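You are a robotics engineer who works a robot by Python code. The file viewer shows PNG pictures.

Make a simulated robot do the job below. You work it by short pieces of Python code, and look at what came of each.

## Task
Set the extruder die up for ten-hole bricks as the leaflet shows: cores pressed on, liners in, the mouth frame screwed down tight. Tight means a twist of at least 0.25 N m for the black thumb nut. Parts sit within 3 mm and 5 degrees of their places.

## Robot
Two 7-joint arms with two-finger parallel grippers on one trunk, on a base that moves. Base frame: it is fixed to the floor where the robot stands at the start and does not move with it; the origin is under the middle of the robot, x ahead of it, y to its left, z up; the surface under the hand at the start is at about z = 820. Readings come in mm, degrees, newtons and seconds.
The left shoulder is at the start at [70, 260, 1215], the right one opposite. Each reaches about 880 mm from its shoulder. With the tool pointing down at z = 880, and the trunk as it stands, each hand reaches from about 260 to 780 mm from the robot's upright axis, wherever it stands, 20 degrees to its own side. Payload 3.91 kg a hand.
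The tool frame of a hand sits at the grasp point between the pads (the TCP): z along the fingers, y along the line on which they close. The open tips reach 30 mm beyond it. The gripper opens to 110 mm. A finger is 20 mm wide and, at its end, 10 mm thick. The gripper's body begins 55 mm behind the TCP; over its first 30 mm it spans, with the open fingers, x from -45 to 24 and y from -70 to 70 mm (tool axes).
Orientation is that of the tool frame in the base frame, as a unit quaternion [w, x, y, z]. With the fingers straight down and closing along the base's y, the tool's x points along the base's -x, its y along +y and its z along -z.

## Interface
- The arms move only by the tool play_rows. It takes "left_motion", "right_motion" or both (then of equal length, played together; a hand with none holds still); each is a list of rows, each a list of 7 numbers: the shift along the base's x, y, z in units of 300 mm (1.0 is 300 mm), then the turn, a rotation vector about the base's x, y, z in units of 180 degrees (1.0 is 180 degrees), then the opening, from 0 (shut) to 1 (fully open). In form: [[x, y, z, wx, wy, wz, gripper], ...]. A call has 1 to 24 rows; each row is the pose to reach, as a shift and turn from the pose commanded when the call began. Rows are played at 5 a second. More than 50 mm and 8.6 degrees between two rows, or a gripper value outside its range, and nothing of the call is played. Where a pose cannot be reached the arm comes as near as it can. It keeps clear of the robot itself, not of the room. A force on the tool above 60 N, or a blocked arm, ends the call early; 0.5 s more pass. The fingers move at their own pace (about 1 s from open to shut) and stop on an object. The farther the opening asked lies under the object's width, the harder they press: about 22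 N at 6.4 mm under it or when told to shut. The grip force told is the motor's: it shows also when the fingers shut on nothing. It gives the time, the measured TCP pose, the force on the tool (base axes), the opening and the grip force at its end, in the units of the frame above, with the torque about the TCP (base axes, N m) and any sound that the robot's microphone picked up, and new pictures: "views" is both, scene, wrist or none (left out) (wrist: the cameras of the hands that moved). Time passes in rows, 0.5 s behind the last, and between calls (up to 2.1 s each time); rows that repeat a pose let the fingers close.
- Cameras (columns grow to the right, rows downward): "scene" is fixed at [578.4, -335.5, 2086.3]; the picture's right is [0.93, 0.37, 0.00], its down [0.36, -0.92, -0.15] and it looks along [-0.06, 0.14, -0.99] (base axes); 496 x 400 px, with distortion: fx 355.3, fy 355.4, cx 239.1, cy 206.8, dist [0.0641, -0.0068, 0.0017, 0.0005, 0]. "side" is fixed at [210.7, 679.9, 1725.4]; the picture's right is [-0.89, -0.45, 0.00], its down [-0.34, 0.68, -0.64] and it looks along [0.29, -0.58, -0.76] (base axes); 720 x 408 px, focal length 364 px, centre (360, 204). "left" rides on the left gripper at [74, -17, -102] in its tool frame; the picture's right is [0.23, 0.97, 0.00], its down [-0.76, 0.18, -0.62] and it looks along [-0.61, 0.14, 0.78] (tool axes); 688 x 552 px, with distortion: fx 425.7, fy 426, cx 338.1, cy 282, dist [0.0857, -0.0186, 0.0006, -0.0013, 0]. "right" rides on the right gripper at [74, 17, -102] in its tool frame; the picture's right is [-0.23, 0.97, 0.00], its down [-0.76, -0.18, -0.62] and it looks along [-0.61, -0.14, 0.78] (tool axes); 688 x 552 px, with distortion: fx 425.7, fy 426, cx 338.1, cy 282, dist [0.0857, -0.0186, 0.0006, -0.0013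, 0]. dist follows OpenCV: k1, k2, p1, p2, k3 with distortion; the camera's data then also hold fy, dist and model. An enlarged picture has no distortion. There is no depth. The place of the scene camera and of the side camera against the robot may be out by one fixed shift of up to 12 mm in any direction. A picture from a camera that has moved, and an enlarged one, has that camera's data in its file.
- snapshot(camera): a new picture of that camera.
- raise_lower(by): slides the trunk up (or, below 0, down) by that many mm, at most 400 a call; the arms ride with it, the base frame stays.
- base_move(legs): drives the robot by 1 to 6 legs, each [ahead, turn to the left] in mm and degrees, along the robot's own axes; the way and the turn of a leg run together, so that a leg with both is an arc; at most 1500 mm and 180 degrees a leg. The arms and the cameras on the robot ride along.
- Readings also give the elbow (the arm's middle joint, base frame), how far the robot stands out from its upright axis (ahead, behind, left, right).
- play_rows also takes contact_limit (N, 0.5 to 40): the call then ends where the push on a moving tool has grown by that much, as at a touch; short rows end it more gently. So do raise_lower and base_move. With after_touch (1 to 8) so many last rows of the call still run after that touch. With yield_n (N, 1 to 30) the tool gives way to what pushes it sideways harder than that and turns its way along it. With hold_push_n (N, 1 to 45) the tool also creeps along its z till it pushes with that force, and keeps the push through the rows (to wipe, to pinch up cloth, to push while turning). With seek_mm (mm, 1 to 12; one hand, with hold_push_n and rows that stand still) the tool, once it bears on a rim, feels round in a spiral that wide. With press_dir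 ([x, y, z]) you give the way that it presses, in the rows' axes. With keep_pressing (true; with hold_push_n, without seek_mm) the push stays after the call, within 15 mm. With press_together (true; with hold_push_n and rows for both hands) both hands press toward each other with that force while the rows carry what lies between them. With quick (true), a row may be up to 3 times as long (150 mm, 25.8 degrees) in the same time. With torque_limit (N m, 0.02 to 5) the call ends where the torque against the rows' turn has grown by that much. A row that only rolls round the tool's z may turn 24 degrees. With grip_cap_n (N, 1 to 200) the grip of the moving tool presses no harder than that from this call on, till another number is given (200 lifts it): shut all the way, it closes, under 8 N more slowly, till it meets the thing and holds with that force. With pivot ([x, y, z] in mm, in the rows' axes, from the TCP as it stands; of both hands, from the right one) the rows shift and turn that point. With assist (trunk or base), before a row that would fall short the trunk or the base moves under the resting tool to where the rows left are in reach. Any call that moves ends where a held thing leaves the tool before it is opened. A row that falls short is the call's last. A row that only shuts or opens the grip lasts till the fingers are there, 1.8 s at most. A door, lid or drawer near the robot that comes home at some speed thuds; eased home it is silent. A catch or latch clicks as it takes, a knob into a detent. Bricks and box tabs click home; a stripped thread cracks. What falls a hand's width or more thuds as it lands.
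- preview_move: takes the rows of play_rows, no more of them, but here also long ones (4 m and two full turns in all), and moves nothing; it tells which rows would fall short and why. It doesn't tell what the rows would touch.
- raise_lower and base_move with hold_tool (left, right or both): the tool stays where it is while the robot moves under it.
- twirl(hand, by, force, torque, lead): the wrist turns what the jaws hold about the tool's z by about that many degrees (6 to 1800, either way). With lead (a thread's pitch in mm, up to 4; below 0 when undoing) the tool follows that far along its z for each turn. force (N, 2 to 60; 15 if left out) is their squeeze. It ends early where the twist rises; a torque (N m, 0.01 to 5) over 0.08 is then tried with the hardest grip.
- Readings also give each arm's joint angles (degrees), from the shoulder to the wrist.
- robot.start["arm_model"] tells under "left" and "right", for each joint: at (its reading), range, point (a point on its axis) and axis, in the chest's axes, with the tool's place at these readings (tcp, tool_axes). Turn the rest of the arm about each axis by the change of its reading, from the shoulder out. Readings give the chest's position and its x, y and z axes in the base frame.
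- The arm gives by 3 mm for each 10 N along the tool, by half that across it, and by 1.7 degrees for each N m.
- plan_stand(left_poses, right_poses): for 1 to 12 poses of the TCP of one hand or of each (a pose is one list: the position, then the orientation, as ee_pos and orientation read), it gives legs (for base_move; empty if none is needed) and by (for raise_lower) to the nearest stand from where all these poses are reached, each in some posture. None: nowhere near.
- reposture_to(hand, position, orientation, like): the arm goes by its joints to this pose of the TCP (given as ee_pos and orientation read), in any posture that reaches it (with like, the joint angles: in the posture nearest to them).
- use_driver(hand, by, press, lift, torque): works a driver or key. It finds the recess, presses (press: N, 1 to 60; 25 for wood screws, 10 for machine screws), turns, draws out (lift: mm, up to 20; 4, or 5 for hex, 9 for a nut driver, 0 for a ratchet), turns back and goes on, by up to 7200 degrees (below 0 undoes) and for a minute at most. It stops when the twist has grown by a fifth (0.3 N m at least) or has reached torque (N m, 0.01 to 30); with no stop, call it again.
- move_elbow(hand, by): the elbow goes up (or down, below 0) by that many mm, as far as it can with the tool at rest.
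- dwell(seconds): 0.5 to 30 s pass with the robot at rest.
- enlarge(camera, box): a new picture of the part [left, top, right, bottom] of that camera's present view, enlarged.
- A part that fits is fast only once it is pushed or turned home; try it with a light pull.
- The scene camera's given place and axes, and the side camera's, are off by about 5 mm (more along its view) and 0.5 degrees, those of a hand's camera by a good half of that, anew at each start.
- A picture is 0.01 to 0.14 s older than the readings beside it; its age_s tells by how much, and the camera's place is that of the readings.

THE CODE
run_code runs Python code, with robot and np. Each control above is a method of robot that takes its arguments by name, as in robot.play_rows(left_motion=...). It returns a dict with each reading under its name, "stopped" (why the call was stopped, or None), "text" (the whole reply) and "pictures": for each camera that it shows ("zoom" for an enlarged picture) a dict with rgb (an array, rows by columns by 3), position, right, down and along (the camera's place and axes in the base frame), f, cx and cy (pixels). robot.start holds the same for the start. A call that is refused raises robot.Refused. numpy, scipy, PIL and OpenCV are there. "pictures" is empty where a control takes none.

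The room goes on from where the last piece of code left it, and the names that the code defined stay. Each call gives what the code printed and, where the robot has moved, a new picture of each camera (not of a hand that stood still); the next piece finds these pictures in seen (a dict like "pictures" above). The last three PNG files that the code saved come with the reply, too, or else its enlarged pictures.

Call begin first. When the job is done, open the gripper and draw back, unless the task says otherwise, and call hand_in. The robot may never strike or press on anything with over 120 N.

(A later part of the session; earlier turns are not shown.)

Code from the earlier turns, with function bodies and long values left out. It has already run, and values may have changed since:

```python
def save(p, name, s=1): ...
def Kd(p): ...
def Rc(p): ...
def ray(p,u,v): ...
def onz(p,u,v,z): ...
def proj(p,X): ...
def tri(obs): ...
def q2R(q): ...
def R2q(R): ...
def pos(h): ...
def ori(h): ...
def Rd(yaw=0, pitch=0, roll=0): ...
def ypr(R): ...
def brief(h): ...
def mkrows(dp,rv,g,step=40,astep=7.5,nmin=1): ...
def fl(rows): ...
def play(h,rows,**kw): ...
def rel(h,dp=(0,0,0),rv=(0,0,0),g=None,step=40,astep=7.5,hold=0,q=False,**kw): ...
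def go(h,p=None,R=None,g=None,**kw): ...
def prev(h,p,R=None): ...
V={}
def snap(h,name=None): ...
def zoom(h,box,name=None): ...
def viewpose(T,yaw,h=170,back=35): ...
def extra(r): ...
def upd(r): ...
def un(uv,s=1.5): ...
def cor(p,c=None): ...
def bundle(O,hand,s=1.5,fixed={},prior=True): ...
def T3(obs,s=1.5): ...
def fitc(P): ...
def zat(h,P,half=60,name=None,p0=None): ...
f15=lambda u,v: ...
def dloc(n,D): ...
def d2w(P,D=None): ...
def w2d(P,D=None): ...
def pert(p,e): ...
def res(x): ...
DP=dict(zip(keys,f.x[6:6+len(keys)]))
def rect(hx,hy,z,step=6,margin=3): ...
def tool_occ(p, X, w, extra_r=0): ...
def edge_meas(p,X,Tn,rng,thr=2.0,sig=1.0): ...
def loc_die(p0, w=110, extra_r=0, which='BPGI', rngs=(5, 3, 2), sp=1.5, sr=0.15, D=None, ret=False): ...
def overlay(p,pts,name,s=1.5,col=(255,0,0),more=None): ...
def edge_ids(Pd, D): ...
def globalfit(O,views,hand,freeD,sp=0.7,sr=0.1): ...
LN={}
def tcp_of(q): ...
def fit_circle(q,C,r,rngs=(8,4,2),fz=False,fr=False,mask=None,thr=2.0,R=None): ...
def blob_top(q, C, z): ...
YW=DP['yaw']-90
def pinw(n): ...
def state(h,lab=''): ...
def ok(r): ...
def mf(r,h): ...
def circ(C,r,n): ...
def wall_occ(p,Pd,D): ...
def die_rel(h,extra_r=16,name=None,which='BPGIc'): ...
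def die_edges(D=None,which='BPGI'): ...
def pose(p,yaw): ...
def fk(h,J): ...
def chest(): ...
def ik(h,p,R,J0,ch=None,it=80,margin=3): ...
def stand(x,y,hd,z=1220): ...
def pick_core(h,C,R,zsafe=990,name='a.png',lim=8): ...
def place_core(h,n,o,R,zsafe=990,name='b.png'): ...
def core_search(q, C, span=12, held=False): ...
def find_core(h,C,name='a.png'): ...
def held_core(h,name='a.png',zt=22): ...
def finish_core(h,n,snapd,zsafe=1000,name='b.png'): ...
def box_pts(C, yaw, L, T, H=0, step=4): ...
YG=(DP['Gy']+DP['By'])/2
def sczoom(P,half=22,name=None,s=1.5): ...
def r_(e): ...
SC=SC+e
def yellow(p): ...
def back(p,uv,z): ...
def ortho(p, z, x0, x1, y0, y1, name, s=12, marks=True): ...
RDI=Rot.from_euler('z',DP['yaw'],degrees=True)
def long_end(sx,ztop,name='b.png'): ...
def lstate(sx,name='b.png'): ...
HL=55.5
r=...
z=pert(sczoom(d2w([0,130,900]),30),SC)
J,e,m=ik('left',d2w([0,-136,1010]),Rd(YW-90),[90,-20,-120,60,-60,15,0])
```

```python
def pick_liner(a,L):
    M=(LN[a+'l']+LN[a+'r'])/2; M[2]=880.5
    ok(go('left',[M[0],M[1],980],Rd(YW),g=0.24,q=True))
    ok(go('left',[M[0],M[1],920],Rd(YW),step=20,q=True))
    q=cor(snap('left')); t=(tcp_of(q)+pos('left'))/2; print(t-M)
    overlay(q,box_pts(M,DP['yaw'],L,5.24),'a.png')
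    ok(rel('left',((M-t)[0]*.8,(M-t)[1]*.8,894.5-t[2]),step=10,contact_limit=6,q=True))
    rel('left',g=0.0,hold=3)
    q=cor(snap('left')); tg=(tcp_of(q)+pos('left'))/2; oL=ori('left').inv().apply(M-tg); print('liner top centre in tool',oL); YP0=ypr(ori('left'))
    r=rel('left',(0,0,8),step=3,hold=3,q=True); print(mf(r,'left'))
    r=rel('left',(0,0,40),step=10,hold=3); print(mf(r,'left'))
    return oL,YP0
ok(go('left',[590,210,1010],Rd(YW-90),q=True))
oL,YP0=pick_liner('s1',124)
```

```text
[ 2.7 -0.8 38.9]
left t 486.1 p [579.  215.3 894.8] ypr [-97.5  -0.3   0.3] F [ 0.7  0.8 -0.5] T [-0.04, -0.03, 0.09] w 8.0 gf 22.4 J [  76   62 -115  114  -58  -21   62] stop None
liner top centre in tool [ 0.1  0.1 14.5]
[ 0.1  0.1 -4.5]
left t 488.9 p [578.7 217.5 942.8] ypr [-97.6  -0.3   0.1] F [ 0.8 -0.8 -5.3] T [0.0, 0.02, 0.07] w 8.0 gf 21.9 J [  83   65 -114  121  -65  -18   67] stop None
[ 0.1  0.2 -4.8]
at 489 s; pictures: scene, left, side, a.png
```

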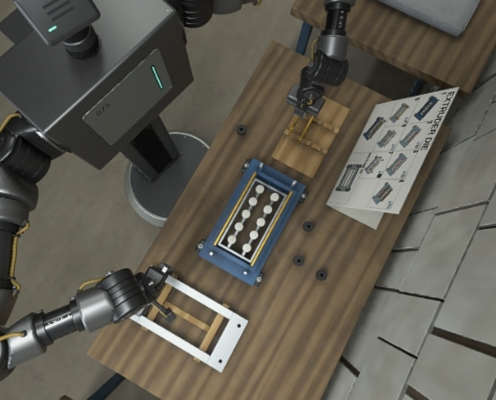

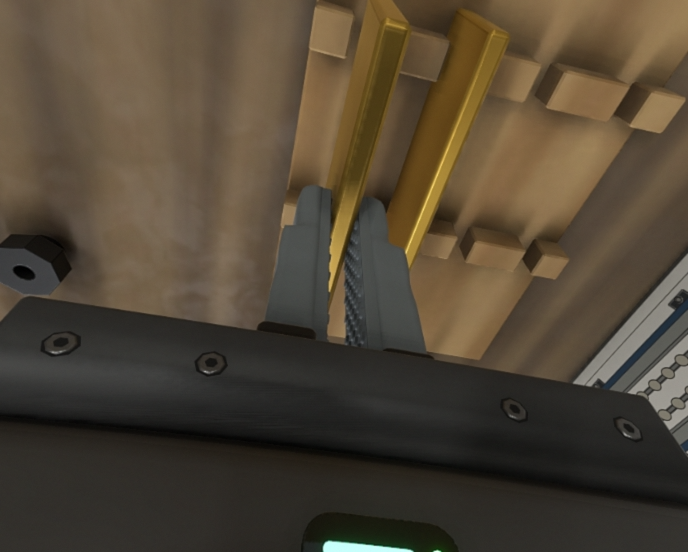

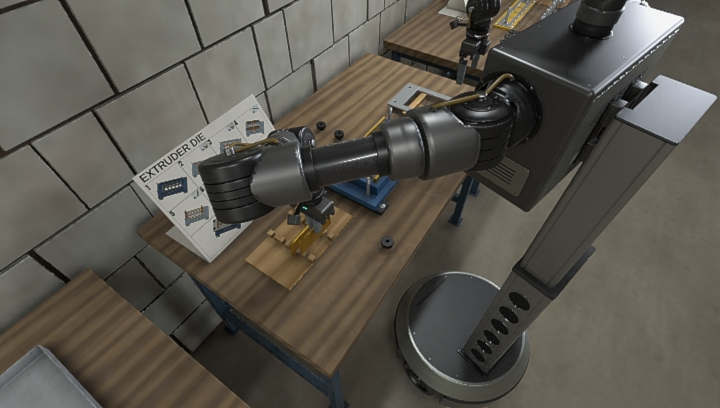

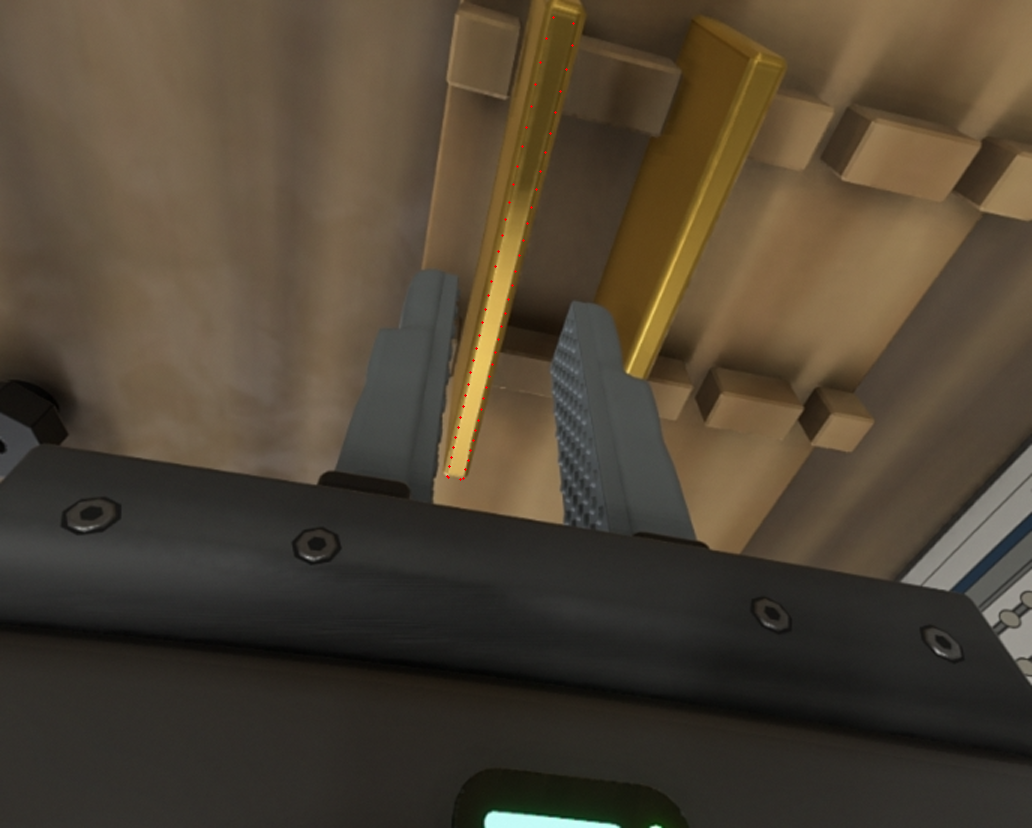

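```python
ok(rel('left',(0,0,1025-pos('left')[2]),step=15,q=True))
RS=Rd(YW-90,YP0[1],0)
Tt=d2w([0.3,YG-2,1025])
ok(go('left',Tt,RS,step=18,astep=5,q=True))
ok(go('left',[Tt[0],Tt[1],995],RS,step=10,hold=2))
def sstate(name='b.png',sy=1):
    t,Rt,q=die_rel('left',0,which='BPGIc'); c=w2d(t+Rt.apply(oL)); print('  top centre',c,'ypr',ypr(Rt),'bottom z',round(c[2]-HL,1))
    if name:
        z=zoom('left',[300,0,480,144]); z=cor(z)
        # same correction as the full picture
        dR=Rc(q).T@Rc(cor(snap_last[0])); 
        zz=dict(z); zz['position']=q['position']
        for k in('right','down','along'): zz[k]=dR@np.array(z[k])
        pts=np.vstack([d2w([[x,sy*y,914] for y in np.arange(120,140,1.) for x in (64.8,72.8)])])
        lp=t+Rt.apply(np.array([[63.3,y,zq] for y in np.arange(-4,4.1,1) for zq in (1.3,HL-1.3)])+oL)
        overlay(zz,pts,name,1.3,more=[(lp,(0,255,0))])
    return c,Rt
snap_last=[None]
_snap=snap
def snap(h,name=None):
    p=_snap(h,name); snap_last[0]=p; return p
c,Rt=sstate()
z=pert(sczoom(d2w([-40,135,930]),22),SC); ortho(z,c[2],-85,-25,110,160,'c.png',s=10)
```

```text
left t 496.4 p [580.6 -43.5 997.1] ypr [172.4  -0.1   0.1] F [-0.2  0.4 -4.6] T [-0.02, -0.01, 0.01] w 8.0 gf 22.3 J [  88   25 -104  110  -76   -8    9] stop None
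  loc [-1.21, -0.59, -0.71, 0.02, -0.02, -0.02] (289, 348, 680) tcp [578.7 -42.8 995.3] read [580.6 -43.5 997.1]
  top centre [ -0.4 133.1 980.8] ypr [172.4  -0.1   0.1] bottom z 925.3
at 496 s; pictures: scene, left, side, b.png, c.png
```

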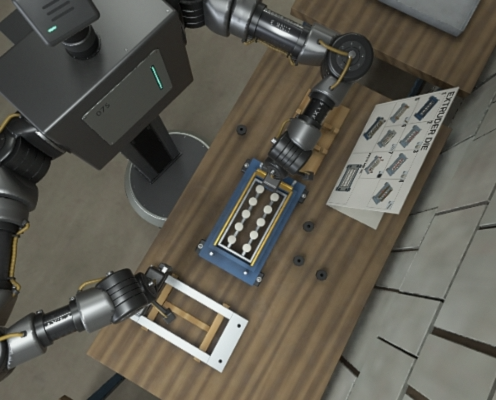

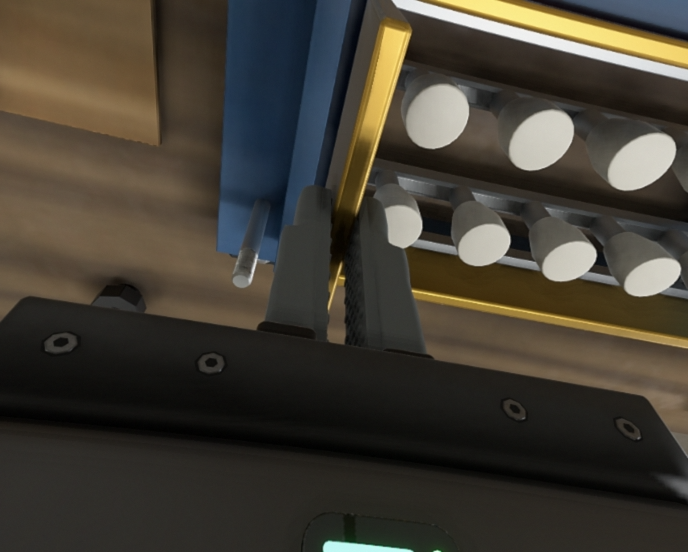

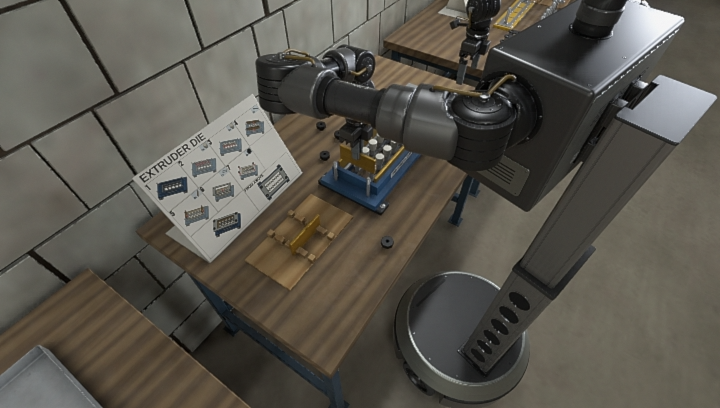

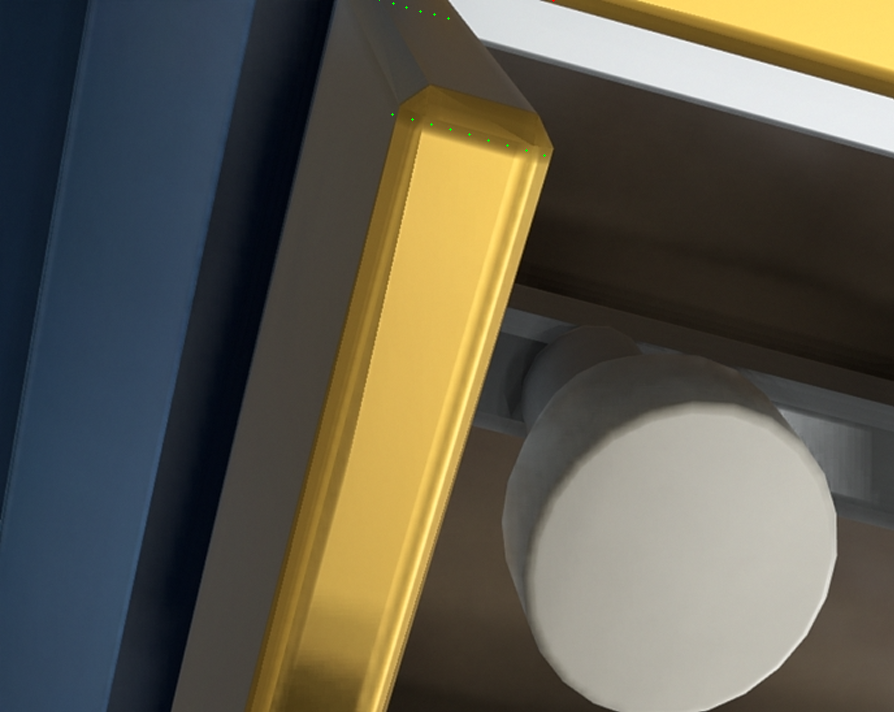

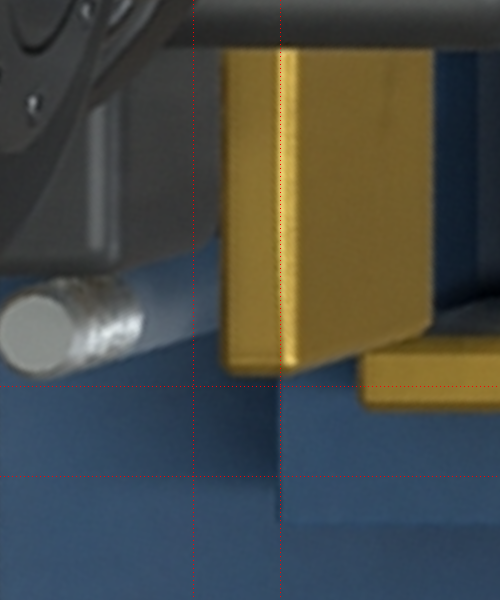

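```python
oL=oL+[1.2,0,0]
ok(rel('left',RDI.apply([-0.4,0.3,-7]),step=2,hold=2,q=True))
c,Rt=sstate(None)
z=pert(sczoom(d2w([-40,135,930]),22),SC); ortho(z,c[2],-85,-25,110,160,'a.png',s=10)
if abs(c[0]-0.3)<0.9:
    r=rel('left',(0,0,-18),step=1.5,contact_limit=2.5); c,Rt=sstate(None)
    if not r['stopped']:
        r=rel('left',(0,0,-18),step=1.5,contact_limit=3); c,Rt=sstate(None)
z=pert(sczoom(d2w([-40,135,930]),22),SC); ortho(z,c[2],-85,-25,110,160,'c.png',s=10)
```

```text
loc [0.89, -0.05, -1.0, 0.06, 0.07, -0.12] (265, 288, 676) tcp [577.5 -41.8 988.2] read [578.9 -42.4 989.6]
  top centre [ -0.5 134.  973.8] ypr [172.3  -0.    0.1] bottom z 918.3
left t 500.6 p [580.  -43.2 970.9] ypr [172.5  -0.1   0.1] F [-0.4 -0.4 -3.9] T [0.02, 0.02, 0.0] w 8.0 gf 22.7 J [  89   24 -112  109  -69   -8    8] stop None
  loc [-0.21, 0.02, -0.0, 0.27, 0.15, -0.0] (215, 264, 658) tcp [578.8 -42.4 969.6] read [580.  -43.2 970.9]
  top centre [  0.8 133.6 955.2] ypr [172.5   0.1  -0.1] bottom z 899.7
left t 503.3 p [579.9 -42.4 953.2] ypr [172.4  -0.2   0.1] F [ 0.9  0.7 -4.5] T [0.03, -0.05, 0.02] w 8.0 gf 22.0 J [  87   23 -112  107  -68  -10    7] stop None
  loc [-0.49, -0.85, -0.68, 0.14, 0.03, 0.06] (175, 203, 601) tcp [577.5 -42.  952.3] read [579.9 -42.4 953.2]
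  top centre [ -0.4 133.8 937.9] ypr [172.5  -0.2  -0. ] bottom z 882.4
at 503 s; pictures: scene, left, side, a.png, c.png
```

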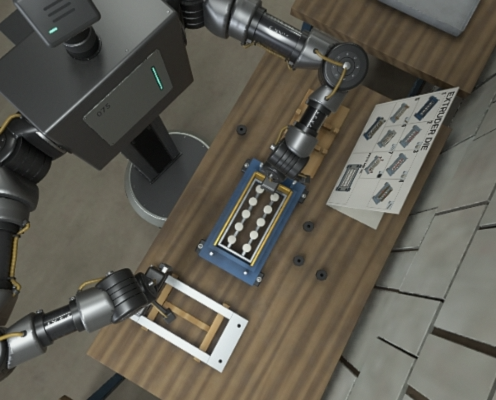

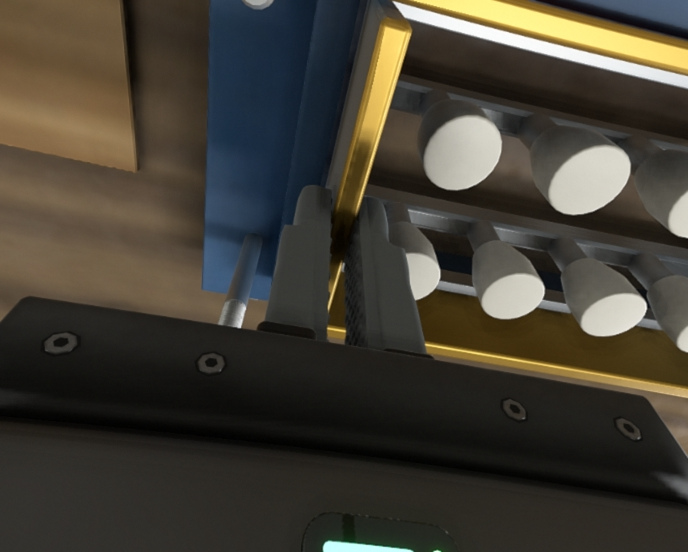

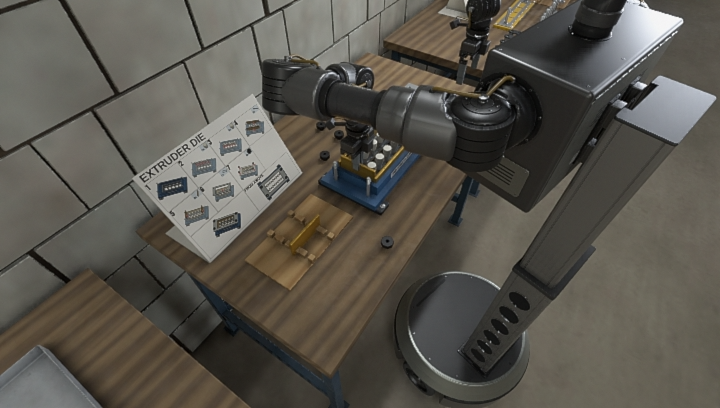

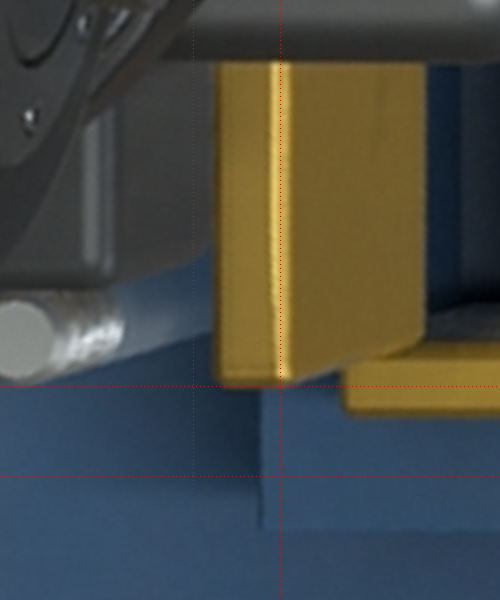

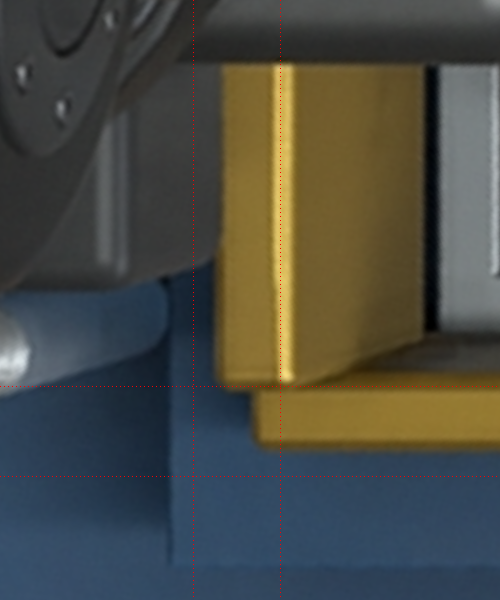

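```python
r=rel('left',RDI.apply([0.5,2.6,-4]),step=1.5,hold=3,q=True); print(mf(r,'left'))
c,Rt=sstate(None)
r=rel('left',(0,0,-20),step=1.5,contact_limit=4)
c,Rt=sstate(None)
```

```text
[-0.1  0.2 -5. ]
  loc [-0.44, -0.28, -1.21, 0.0, 0.1, -0.11] (170, 190, 568) tcp [577.9 -39.8 947.1] read [580.3 -39.9 948. ]
  top centre [ -0.4 136.  932.6] ypr [172.3  -0.    0.1] bottom z 877.1
left t 508.1 p [579.7 -39.  928.9] ypr [172.4  -0.2   0.1] F [-0.1  0.2 -4.7] T [0.0, 0.03, 0.01] w 8.0 gf 22.0 J [  84   23 -113  104  -66  -12    4] stop None
  loc [-0.76, -1.41, 0.39, 0.31, 0.18, -0.14] (148, 164, 528) tcp [578.3 -39.5 928.6] read [579.7 -39.  928.9]
  top centre [ -0.1 136.5 914.1] ypr [172.3  -0.   -0.2] bottom z 858.6
at 508 s; pictures: scene, left, side
```

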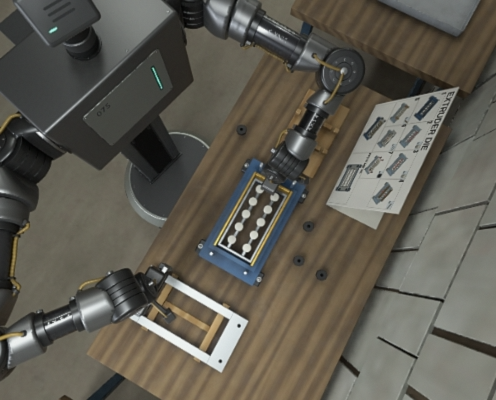

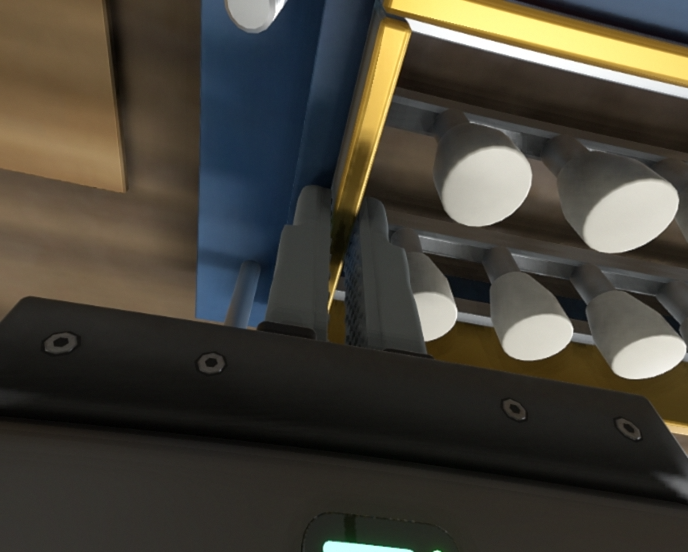

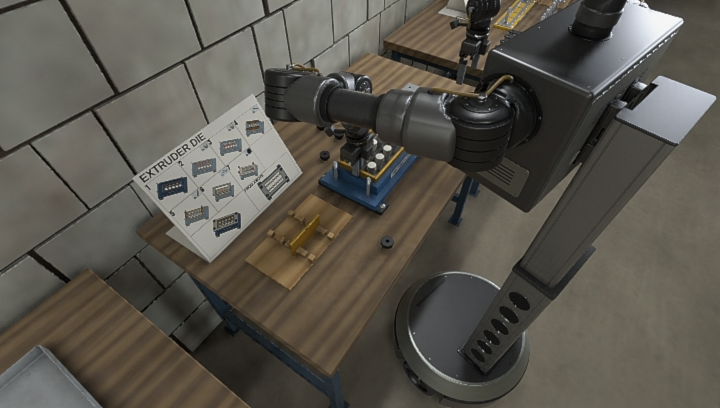

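```python
def setdown(h,thr=1.0,n=6):
    for i in range(n):
        r=rel(h,(0,0,-1.5),step=1,hold=3,q=True); f=mf(r,h); print('  ',f,pos(h))
        if f[2]>thr: return True
    return False
assert setdown('left')
c,Rt=sstate(None)
rel('left',g=0.17,hold=2,q=True)
ok(rel('left',(0,0,85),step=20,q=True)); save(snap('left'),'b.png')
ok(go('left',[620,60,1030],Rd(YW-45),q=True))
r=upd(robot.base_move(legs=[[0,-8]])); print(r['robot x, y, heading'],r['stopped']); brief('right')
prev('left',[620.7,210.5,980],Rd(YW)); prev('left',d2w([0,-136,925]),Rd(YW-90))
oL,YP0=pick_liner('s2',124)
```

```text
[-0.2  0.1 -0.1] [579.8 -39.2 928.8]
   [ 0.6 -0.6  2.9] [579.8 -39.  928.8]
  loc [-2.16, -0.79, -0.25, 0.15, 0.09, -0.07] (149, 170, 539) tcp [578.4 -39.6 927.9] read [579.8 -39.  928.8]
  top centre [  0.2 136.3 913.5] ypr [172.4  -0.2   0.1] bottom z 858.0
[91.6, -28.7, -29.8] None
right t 517.3 p [ 319.9 -510.8 1083.6] ypr [164.1   0.   -0.1] F [ 0.5  0.2 -0.2] T [-0.01, 0.03, -0.01] w 109.9 gf 0.0 J [ 109   45 -118  123  -71    4  -28] stop None
every row is in reach
every row is in reach
[-2.9 -0.2 38.7]
left t 523.6 p [620.8 210.8 894.2] ypr [-97.1  -0.3   0.2] F [0.7 0.3 0. ] T [0.01, -0.05, 0.02] w 8.0 gf 21.9 J [  80   71 -121  112  -53  -18   59] stop None
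liner top centre in tool [ 0.1  0.1 13.1]
[-0.   0.2 -4.5]
left t 526.4 p [620.7 209.8 943. ] ypr [-97.1  -0.2   0.2] F [ 0.5  0.2 -5. ] T [-0.01, 0.03, 0.01] w 8.0 gf 22.0 J [  90   74 -122  119  -62  -15   63] stop None
[-0.   0.2 -4.4]
at 526 s; pictures: scene, right, left, side, b.png, a.png
```

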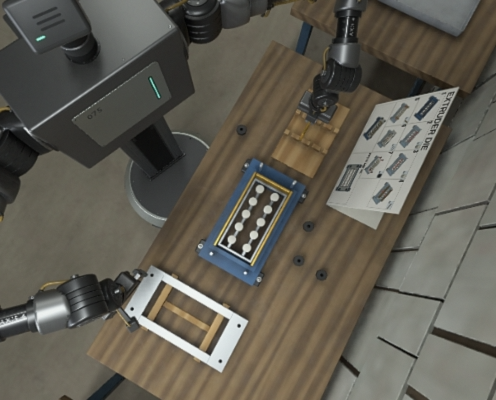

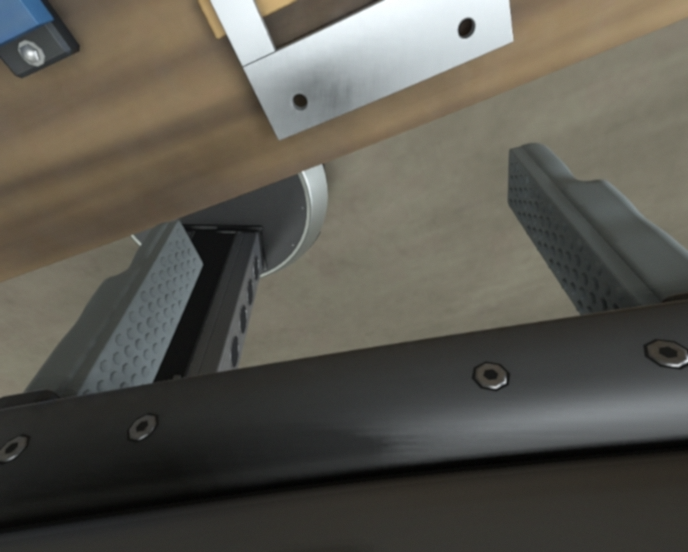

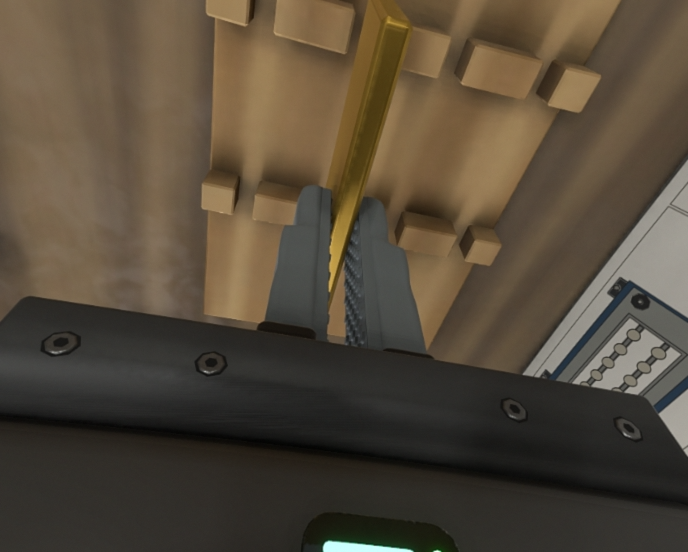

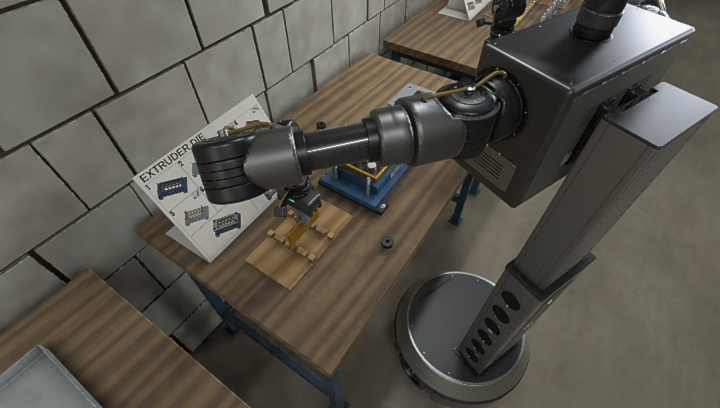

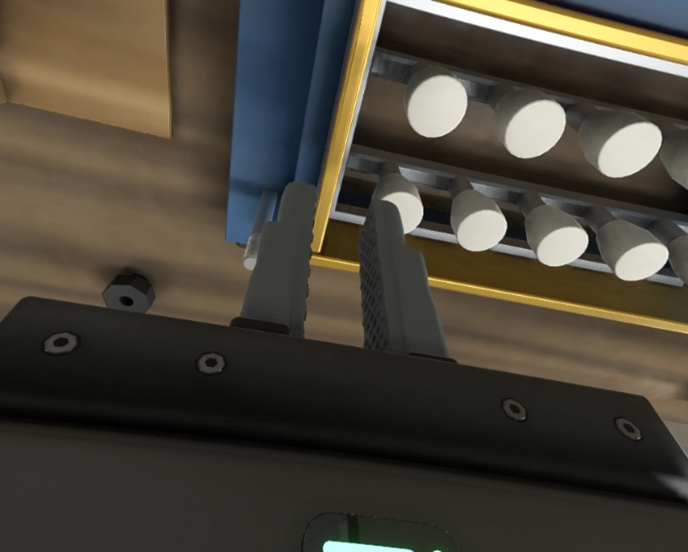

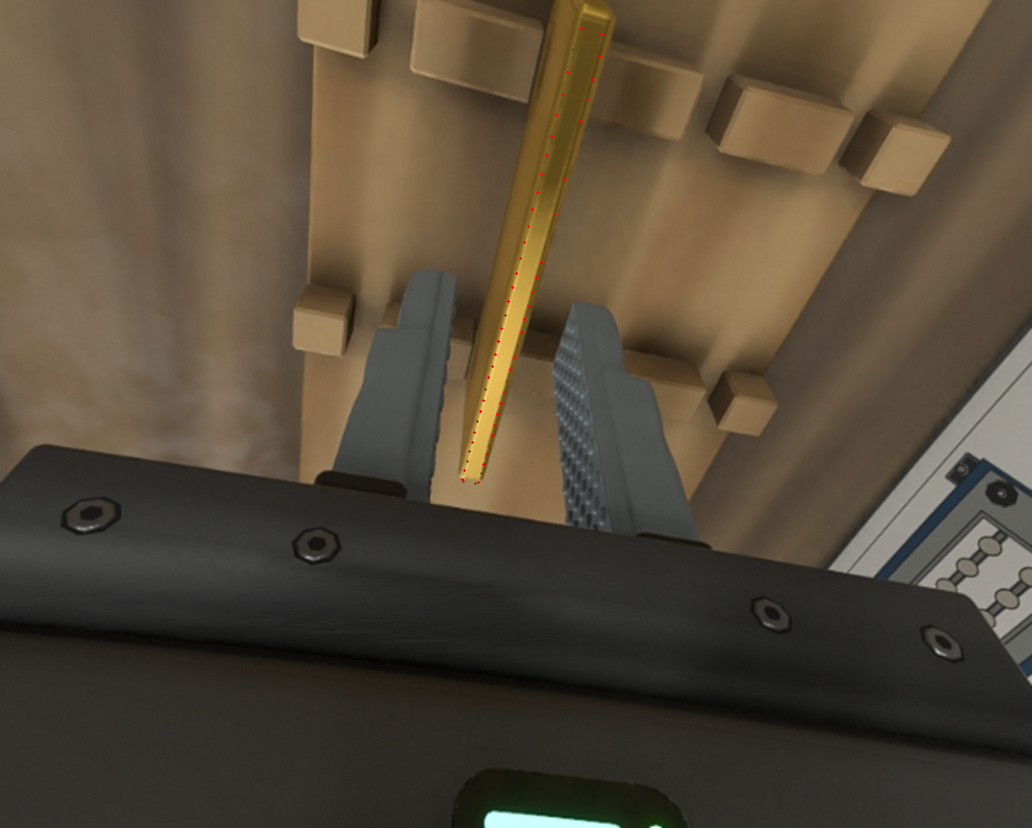

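```python
oL=oL+[1.2,0,0.7]
ok(rel('left',(0,0,1025-pos('left')[2]),step=15,q=True))
RS=Rd(YW-90,YP0[1],0)
Tt=d2w([-0.9,-YG+2,1025])
ok(go('left',Tt,RS,step=18,astep=5,q=True))
ok(go('left',[Tt[0],Tt[1],996],RS,step=10,hold=2))
c,Rt=sstate('b.png',-1)
z=pert(sczoom(d2w([0,-135,930]),30),SC); save(z,'c.png',1.5)
```

```text
left t 536.6 p [ 544.1 -306.7  993.7] ypr [172.3  -0.3  -0.1] F [ 0.7 -0.3 -4.1] T [-0.01, 0.0, 0.01] w 8.0 gf 21.8 J [  94   -7 -117   74  -65   10   15] stop None
  loc [-0.39, 0.26, -0.45, -0.03, -0.07, -0.12] (173, 185, 714) tcp [ 541.5 -305.7  994.8] read [ 544.1 -306.7  993.7]
  top centre [  -2.  -132.3  981. ] ypr [172.2  -0.4  -0.1] bottom z 925.5
at 537 s; pictures: scene, left, side, b.png, c.png
```

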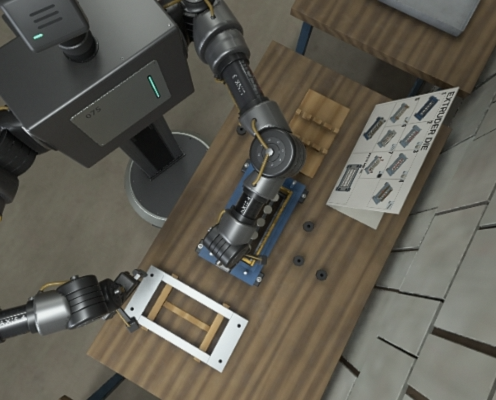

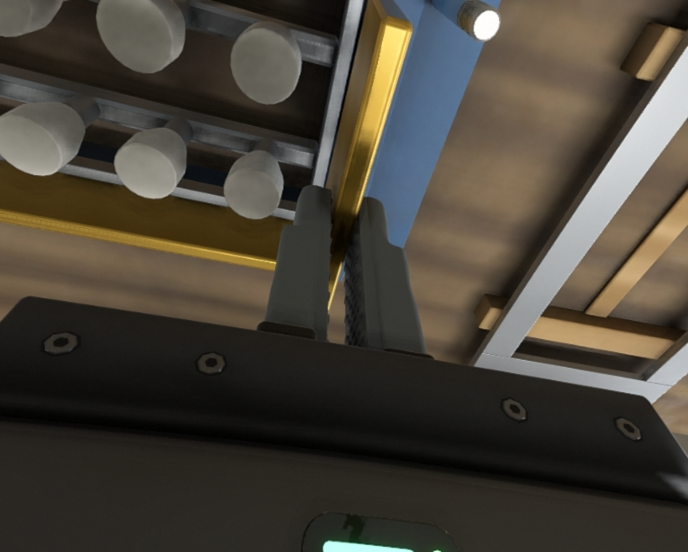

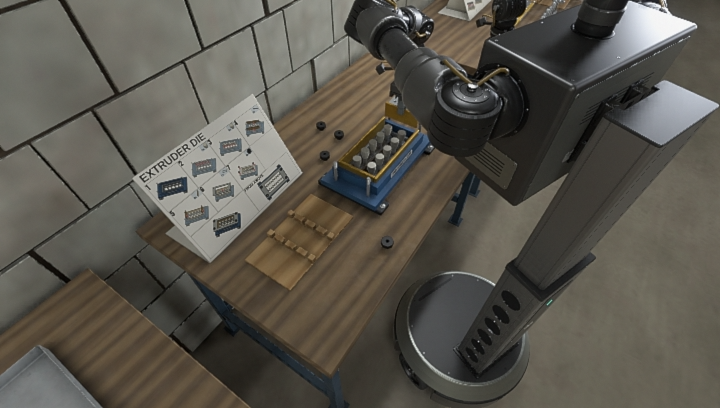

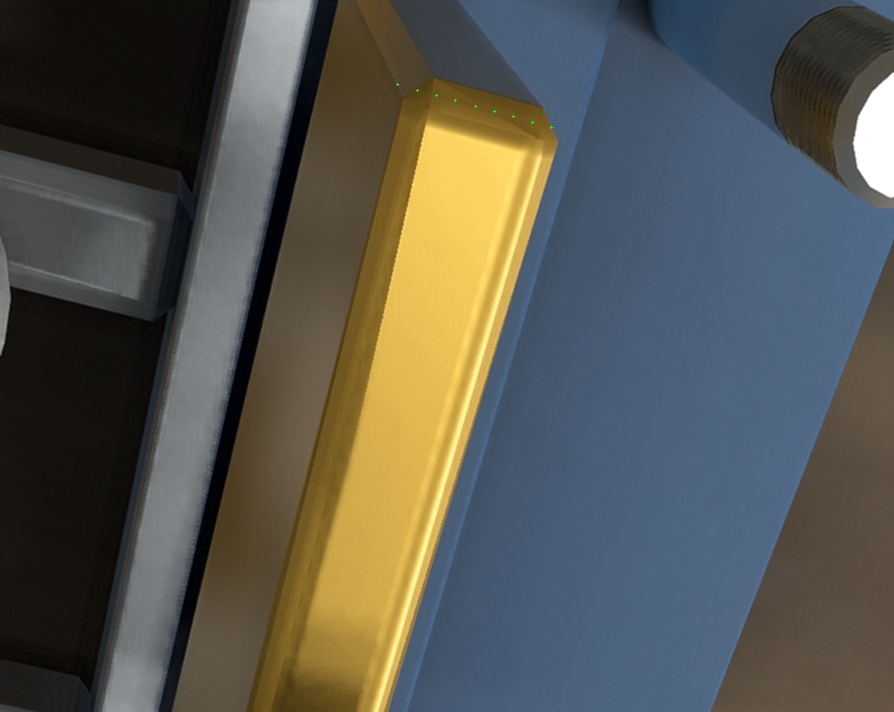

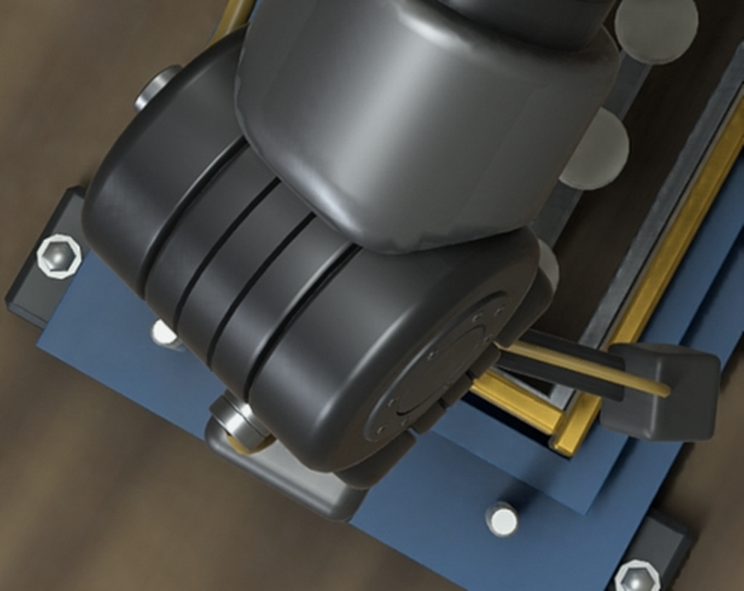

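```python
oL=oL+[0.5,0,0]
ok(rel('left',RDI.apply([1.7,-1.7,-7]),step=2,hold=2,q=True))
c,Rt=sstate(None)
z=pert(sczoom(d2w([55,-135,930]),16),SC); ortho(z,c[2],30,80,-155,-115,'a.png',s=12)
```

```text
loc [-2.04, -0.36, 0.69, 0.02, -0.04, 0.03] (153, 181, 713) tcp [ 542.7 -307.8  987.9] read [ 544.7 -308.3  988.5]
  top centre [  -0.  -134.3  974.2] ypr [172.3  -0.4  -0.2] bottom z 918.7
at 538 s; pictures: scene, left, side, a.png
```

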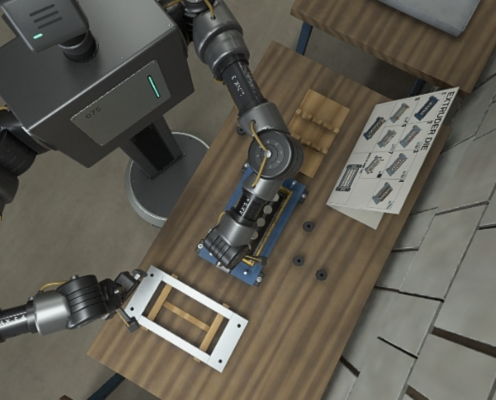

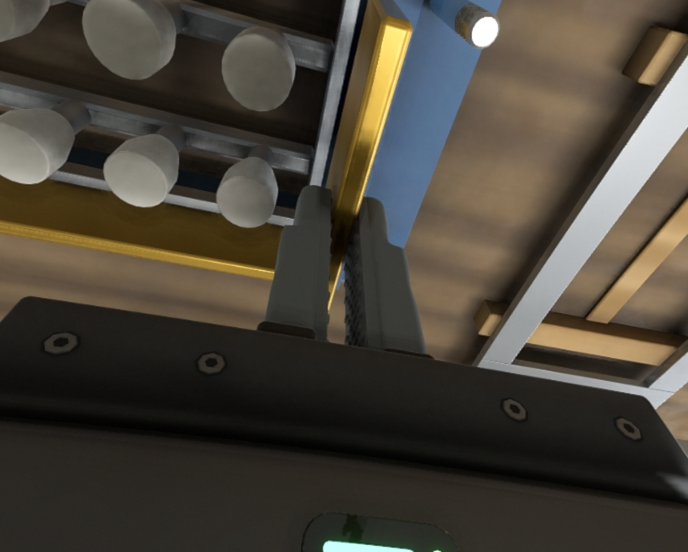

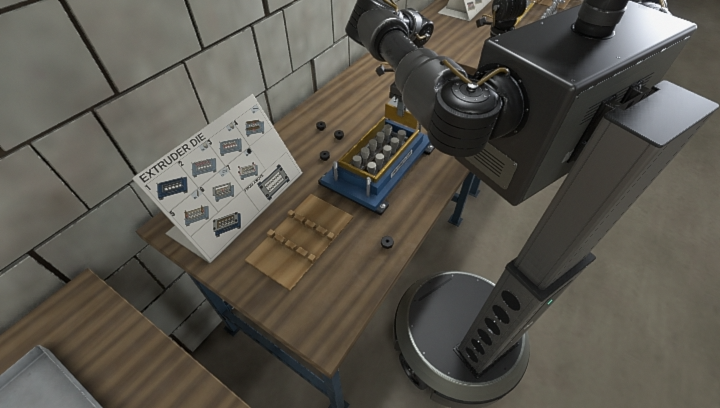

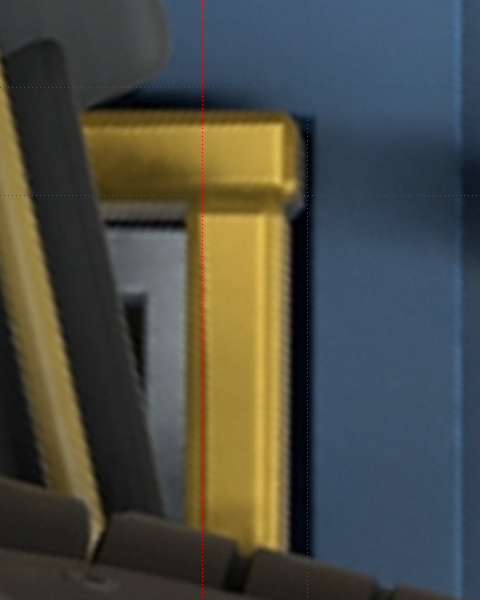

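```python
r=rel('left',(0,0,-18),step=1.5,contact_limit=2.5); c,Rt=sstate(None); ok(r)
r=rel('left',(0,0,-18),step=1.5,contact_limit=3); c,Rt=sstate(None); ok(r)
r=rel('left',RDI.apply([0.2-c[0],-136.5-c[1],-4]),step=1.5,hold=3,q=True); print(mf(r,'left'))
c,Rt=sstate(None)
r=rel('left',(0,0,-(c[2]-914)),step=1.5,contact_limit=4)
c,Rt=sstate(None)
```

```text
left t 540.9 p [ 544.3 -308.7  970.6] ypr [172.3  -0.3  -0.1] F [ 0.  -0.6 -5.4] T [0.01, 0.02, 0.0] w 8.0 gf 21.9 J [  91   -8 -118   71  -63    9   14] stop None
  loc [-2.0, -0.69, -0.72, 0.05, -0.01, -0.01] (143, 160, 695) tcp [ 542.4 -309.3  970.7] read [ 544.3 -308.7  970.6]
  top centre [  -0.2 -135.8  956.9] ypr [172.3  -0.3  -0.2] bottom z 901.4
left t 543.7 p [ 545.3 -307.3  952.5] ypr [172.3  -0.3  -0.1] F [-0.4 -0.5 -4.7] T [-0.02, 0.03, 0.0] w 8.0 gf 22.5 J [  89   -8 -119   70  -62    8   13] stop None
  loc [-0.51, 0.86, 0.68, -0.45, -0.03, 0.03] (119, 137, 639) tcp [ 543.1 -307.5  953. ] read [ 545.3 -307.3  952.5]
  top centre [   0.4 -134.   939.3] ypr [172.4  -0.4   0.3] bottom z 883.8
[ 0.9  0.3 -4.6]
  loc [-1.32, 0.03, 0.33, -0.09, -0.04, 0.03] (114, 138, 636) tcp [ 542.4 -310.   948.9] read [ 544.  -309.   949.5]
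  top centre [  -0.1 -136.5  935.1] ypr [172.5  -0.5   0.1] bottom z 879.6
left t 548.4 p [ 544.4 -310.3  928.4] ypr [172.5  -0.4  -0.1] F [ 0.6  1.4 -1.1] T [0.08, 0.06, 0.07] w 8.0 gf 22.0 J [  86  -10 -121   66  -61    8   11] stop None
  loc [-2.05, -2.82, -1.36, 0.95, -0.02, -0.01] (73, 100, 544) tcp [ 542.8 -310.   926.2] read [ 544.4 -310.3  928.4]
  top centre [   0.3 -136.2  912.4] ypr [172.5  -0.3  -1.1] bottom z 856.9
at 548 s; pictures: scene, left, side
```

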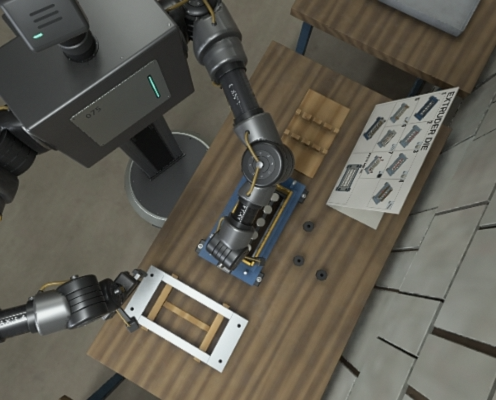

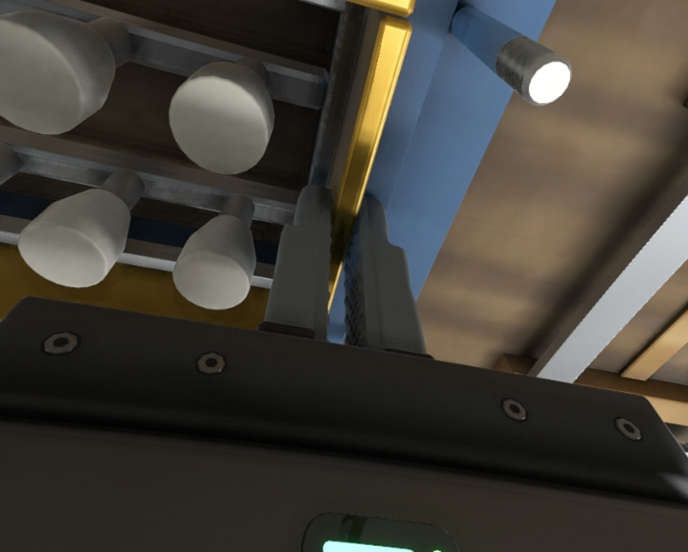

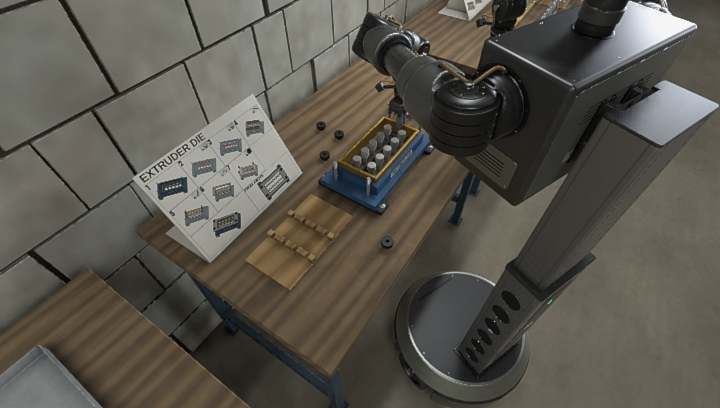

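```python
assert setdown('left')
rel('left',g=0.17,hold=2,q=True)
ok(rel('left',(0,0,95),step=20,q=True))
ok(go('left',[600,-170,1080],Rd(YW-90),g=1.0,q=True)); save(snap('left','lin'),'a.png',1.5)
ok(go('left',[640,60,1100],Rd(YW-60),q=True))
z=pert(sczoom(d2w([0,0,910]),62),SC); ortho(z,914,-110,110,-200,200,'b.png',s=3,marks=False)
zf=pert(sczoom([473,-557,843],62),SC); save(zf,'c.png',2)
```

```text
[ 1.6 -0.3  2.9] [ 544.2 -310.2  928.3]
at 557 s; pictures: scene, left, side, a.png, b.png, c.png
```

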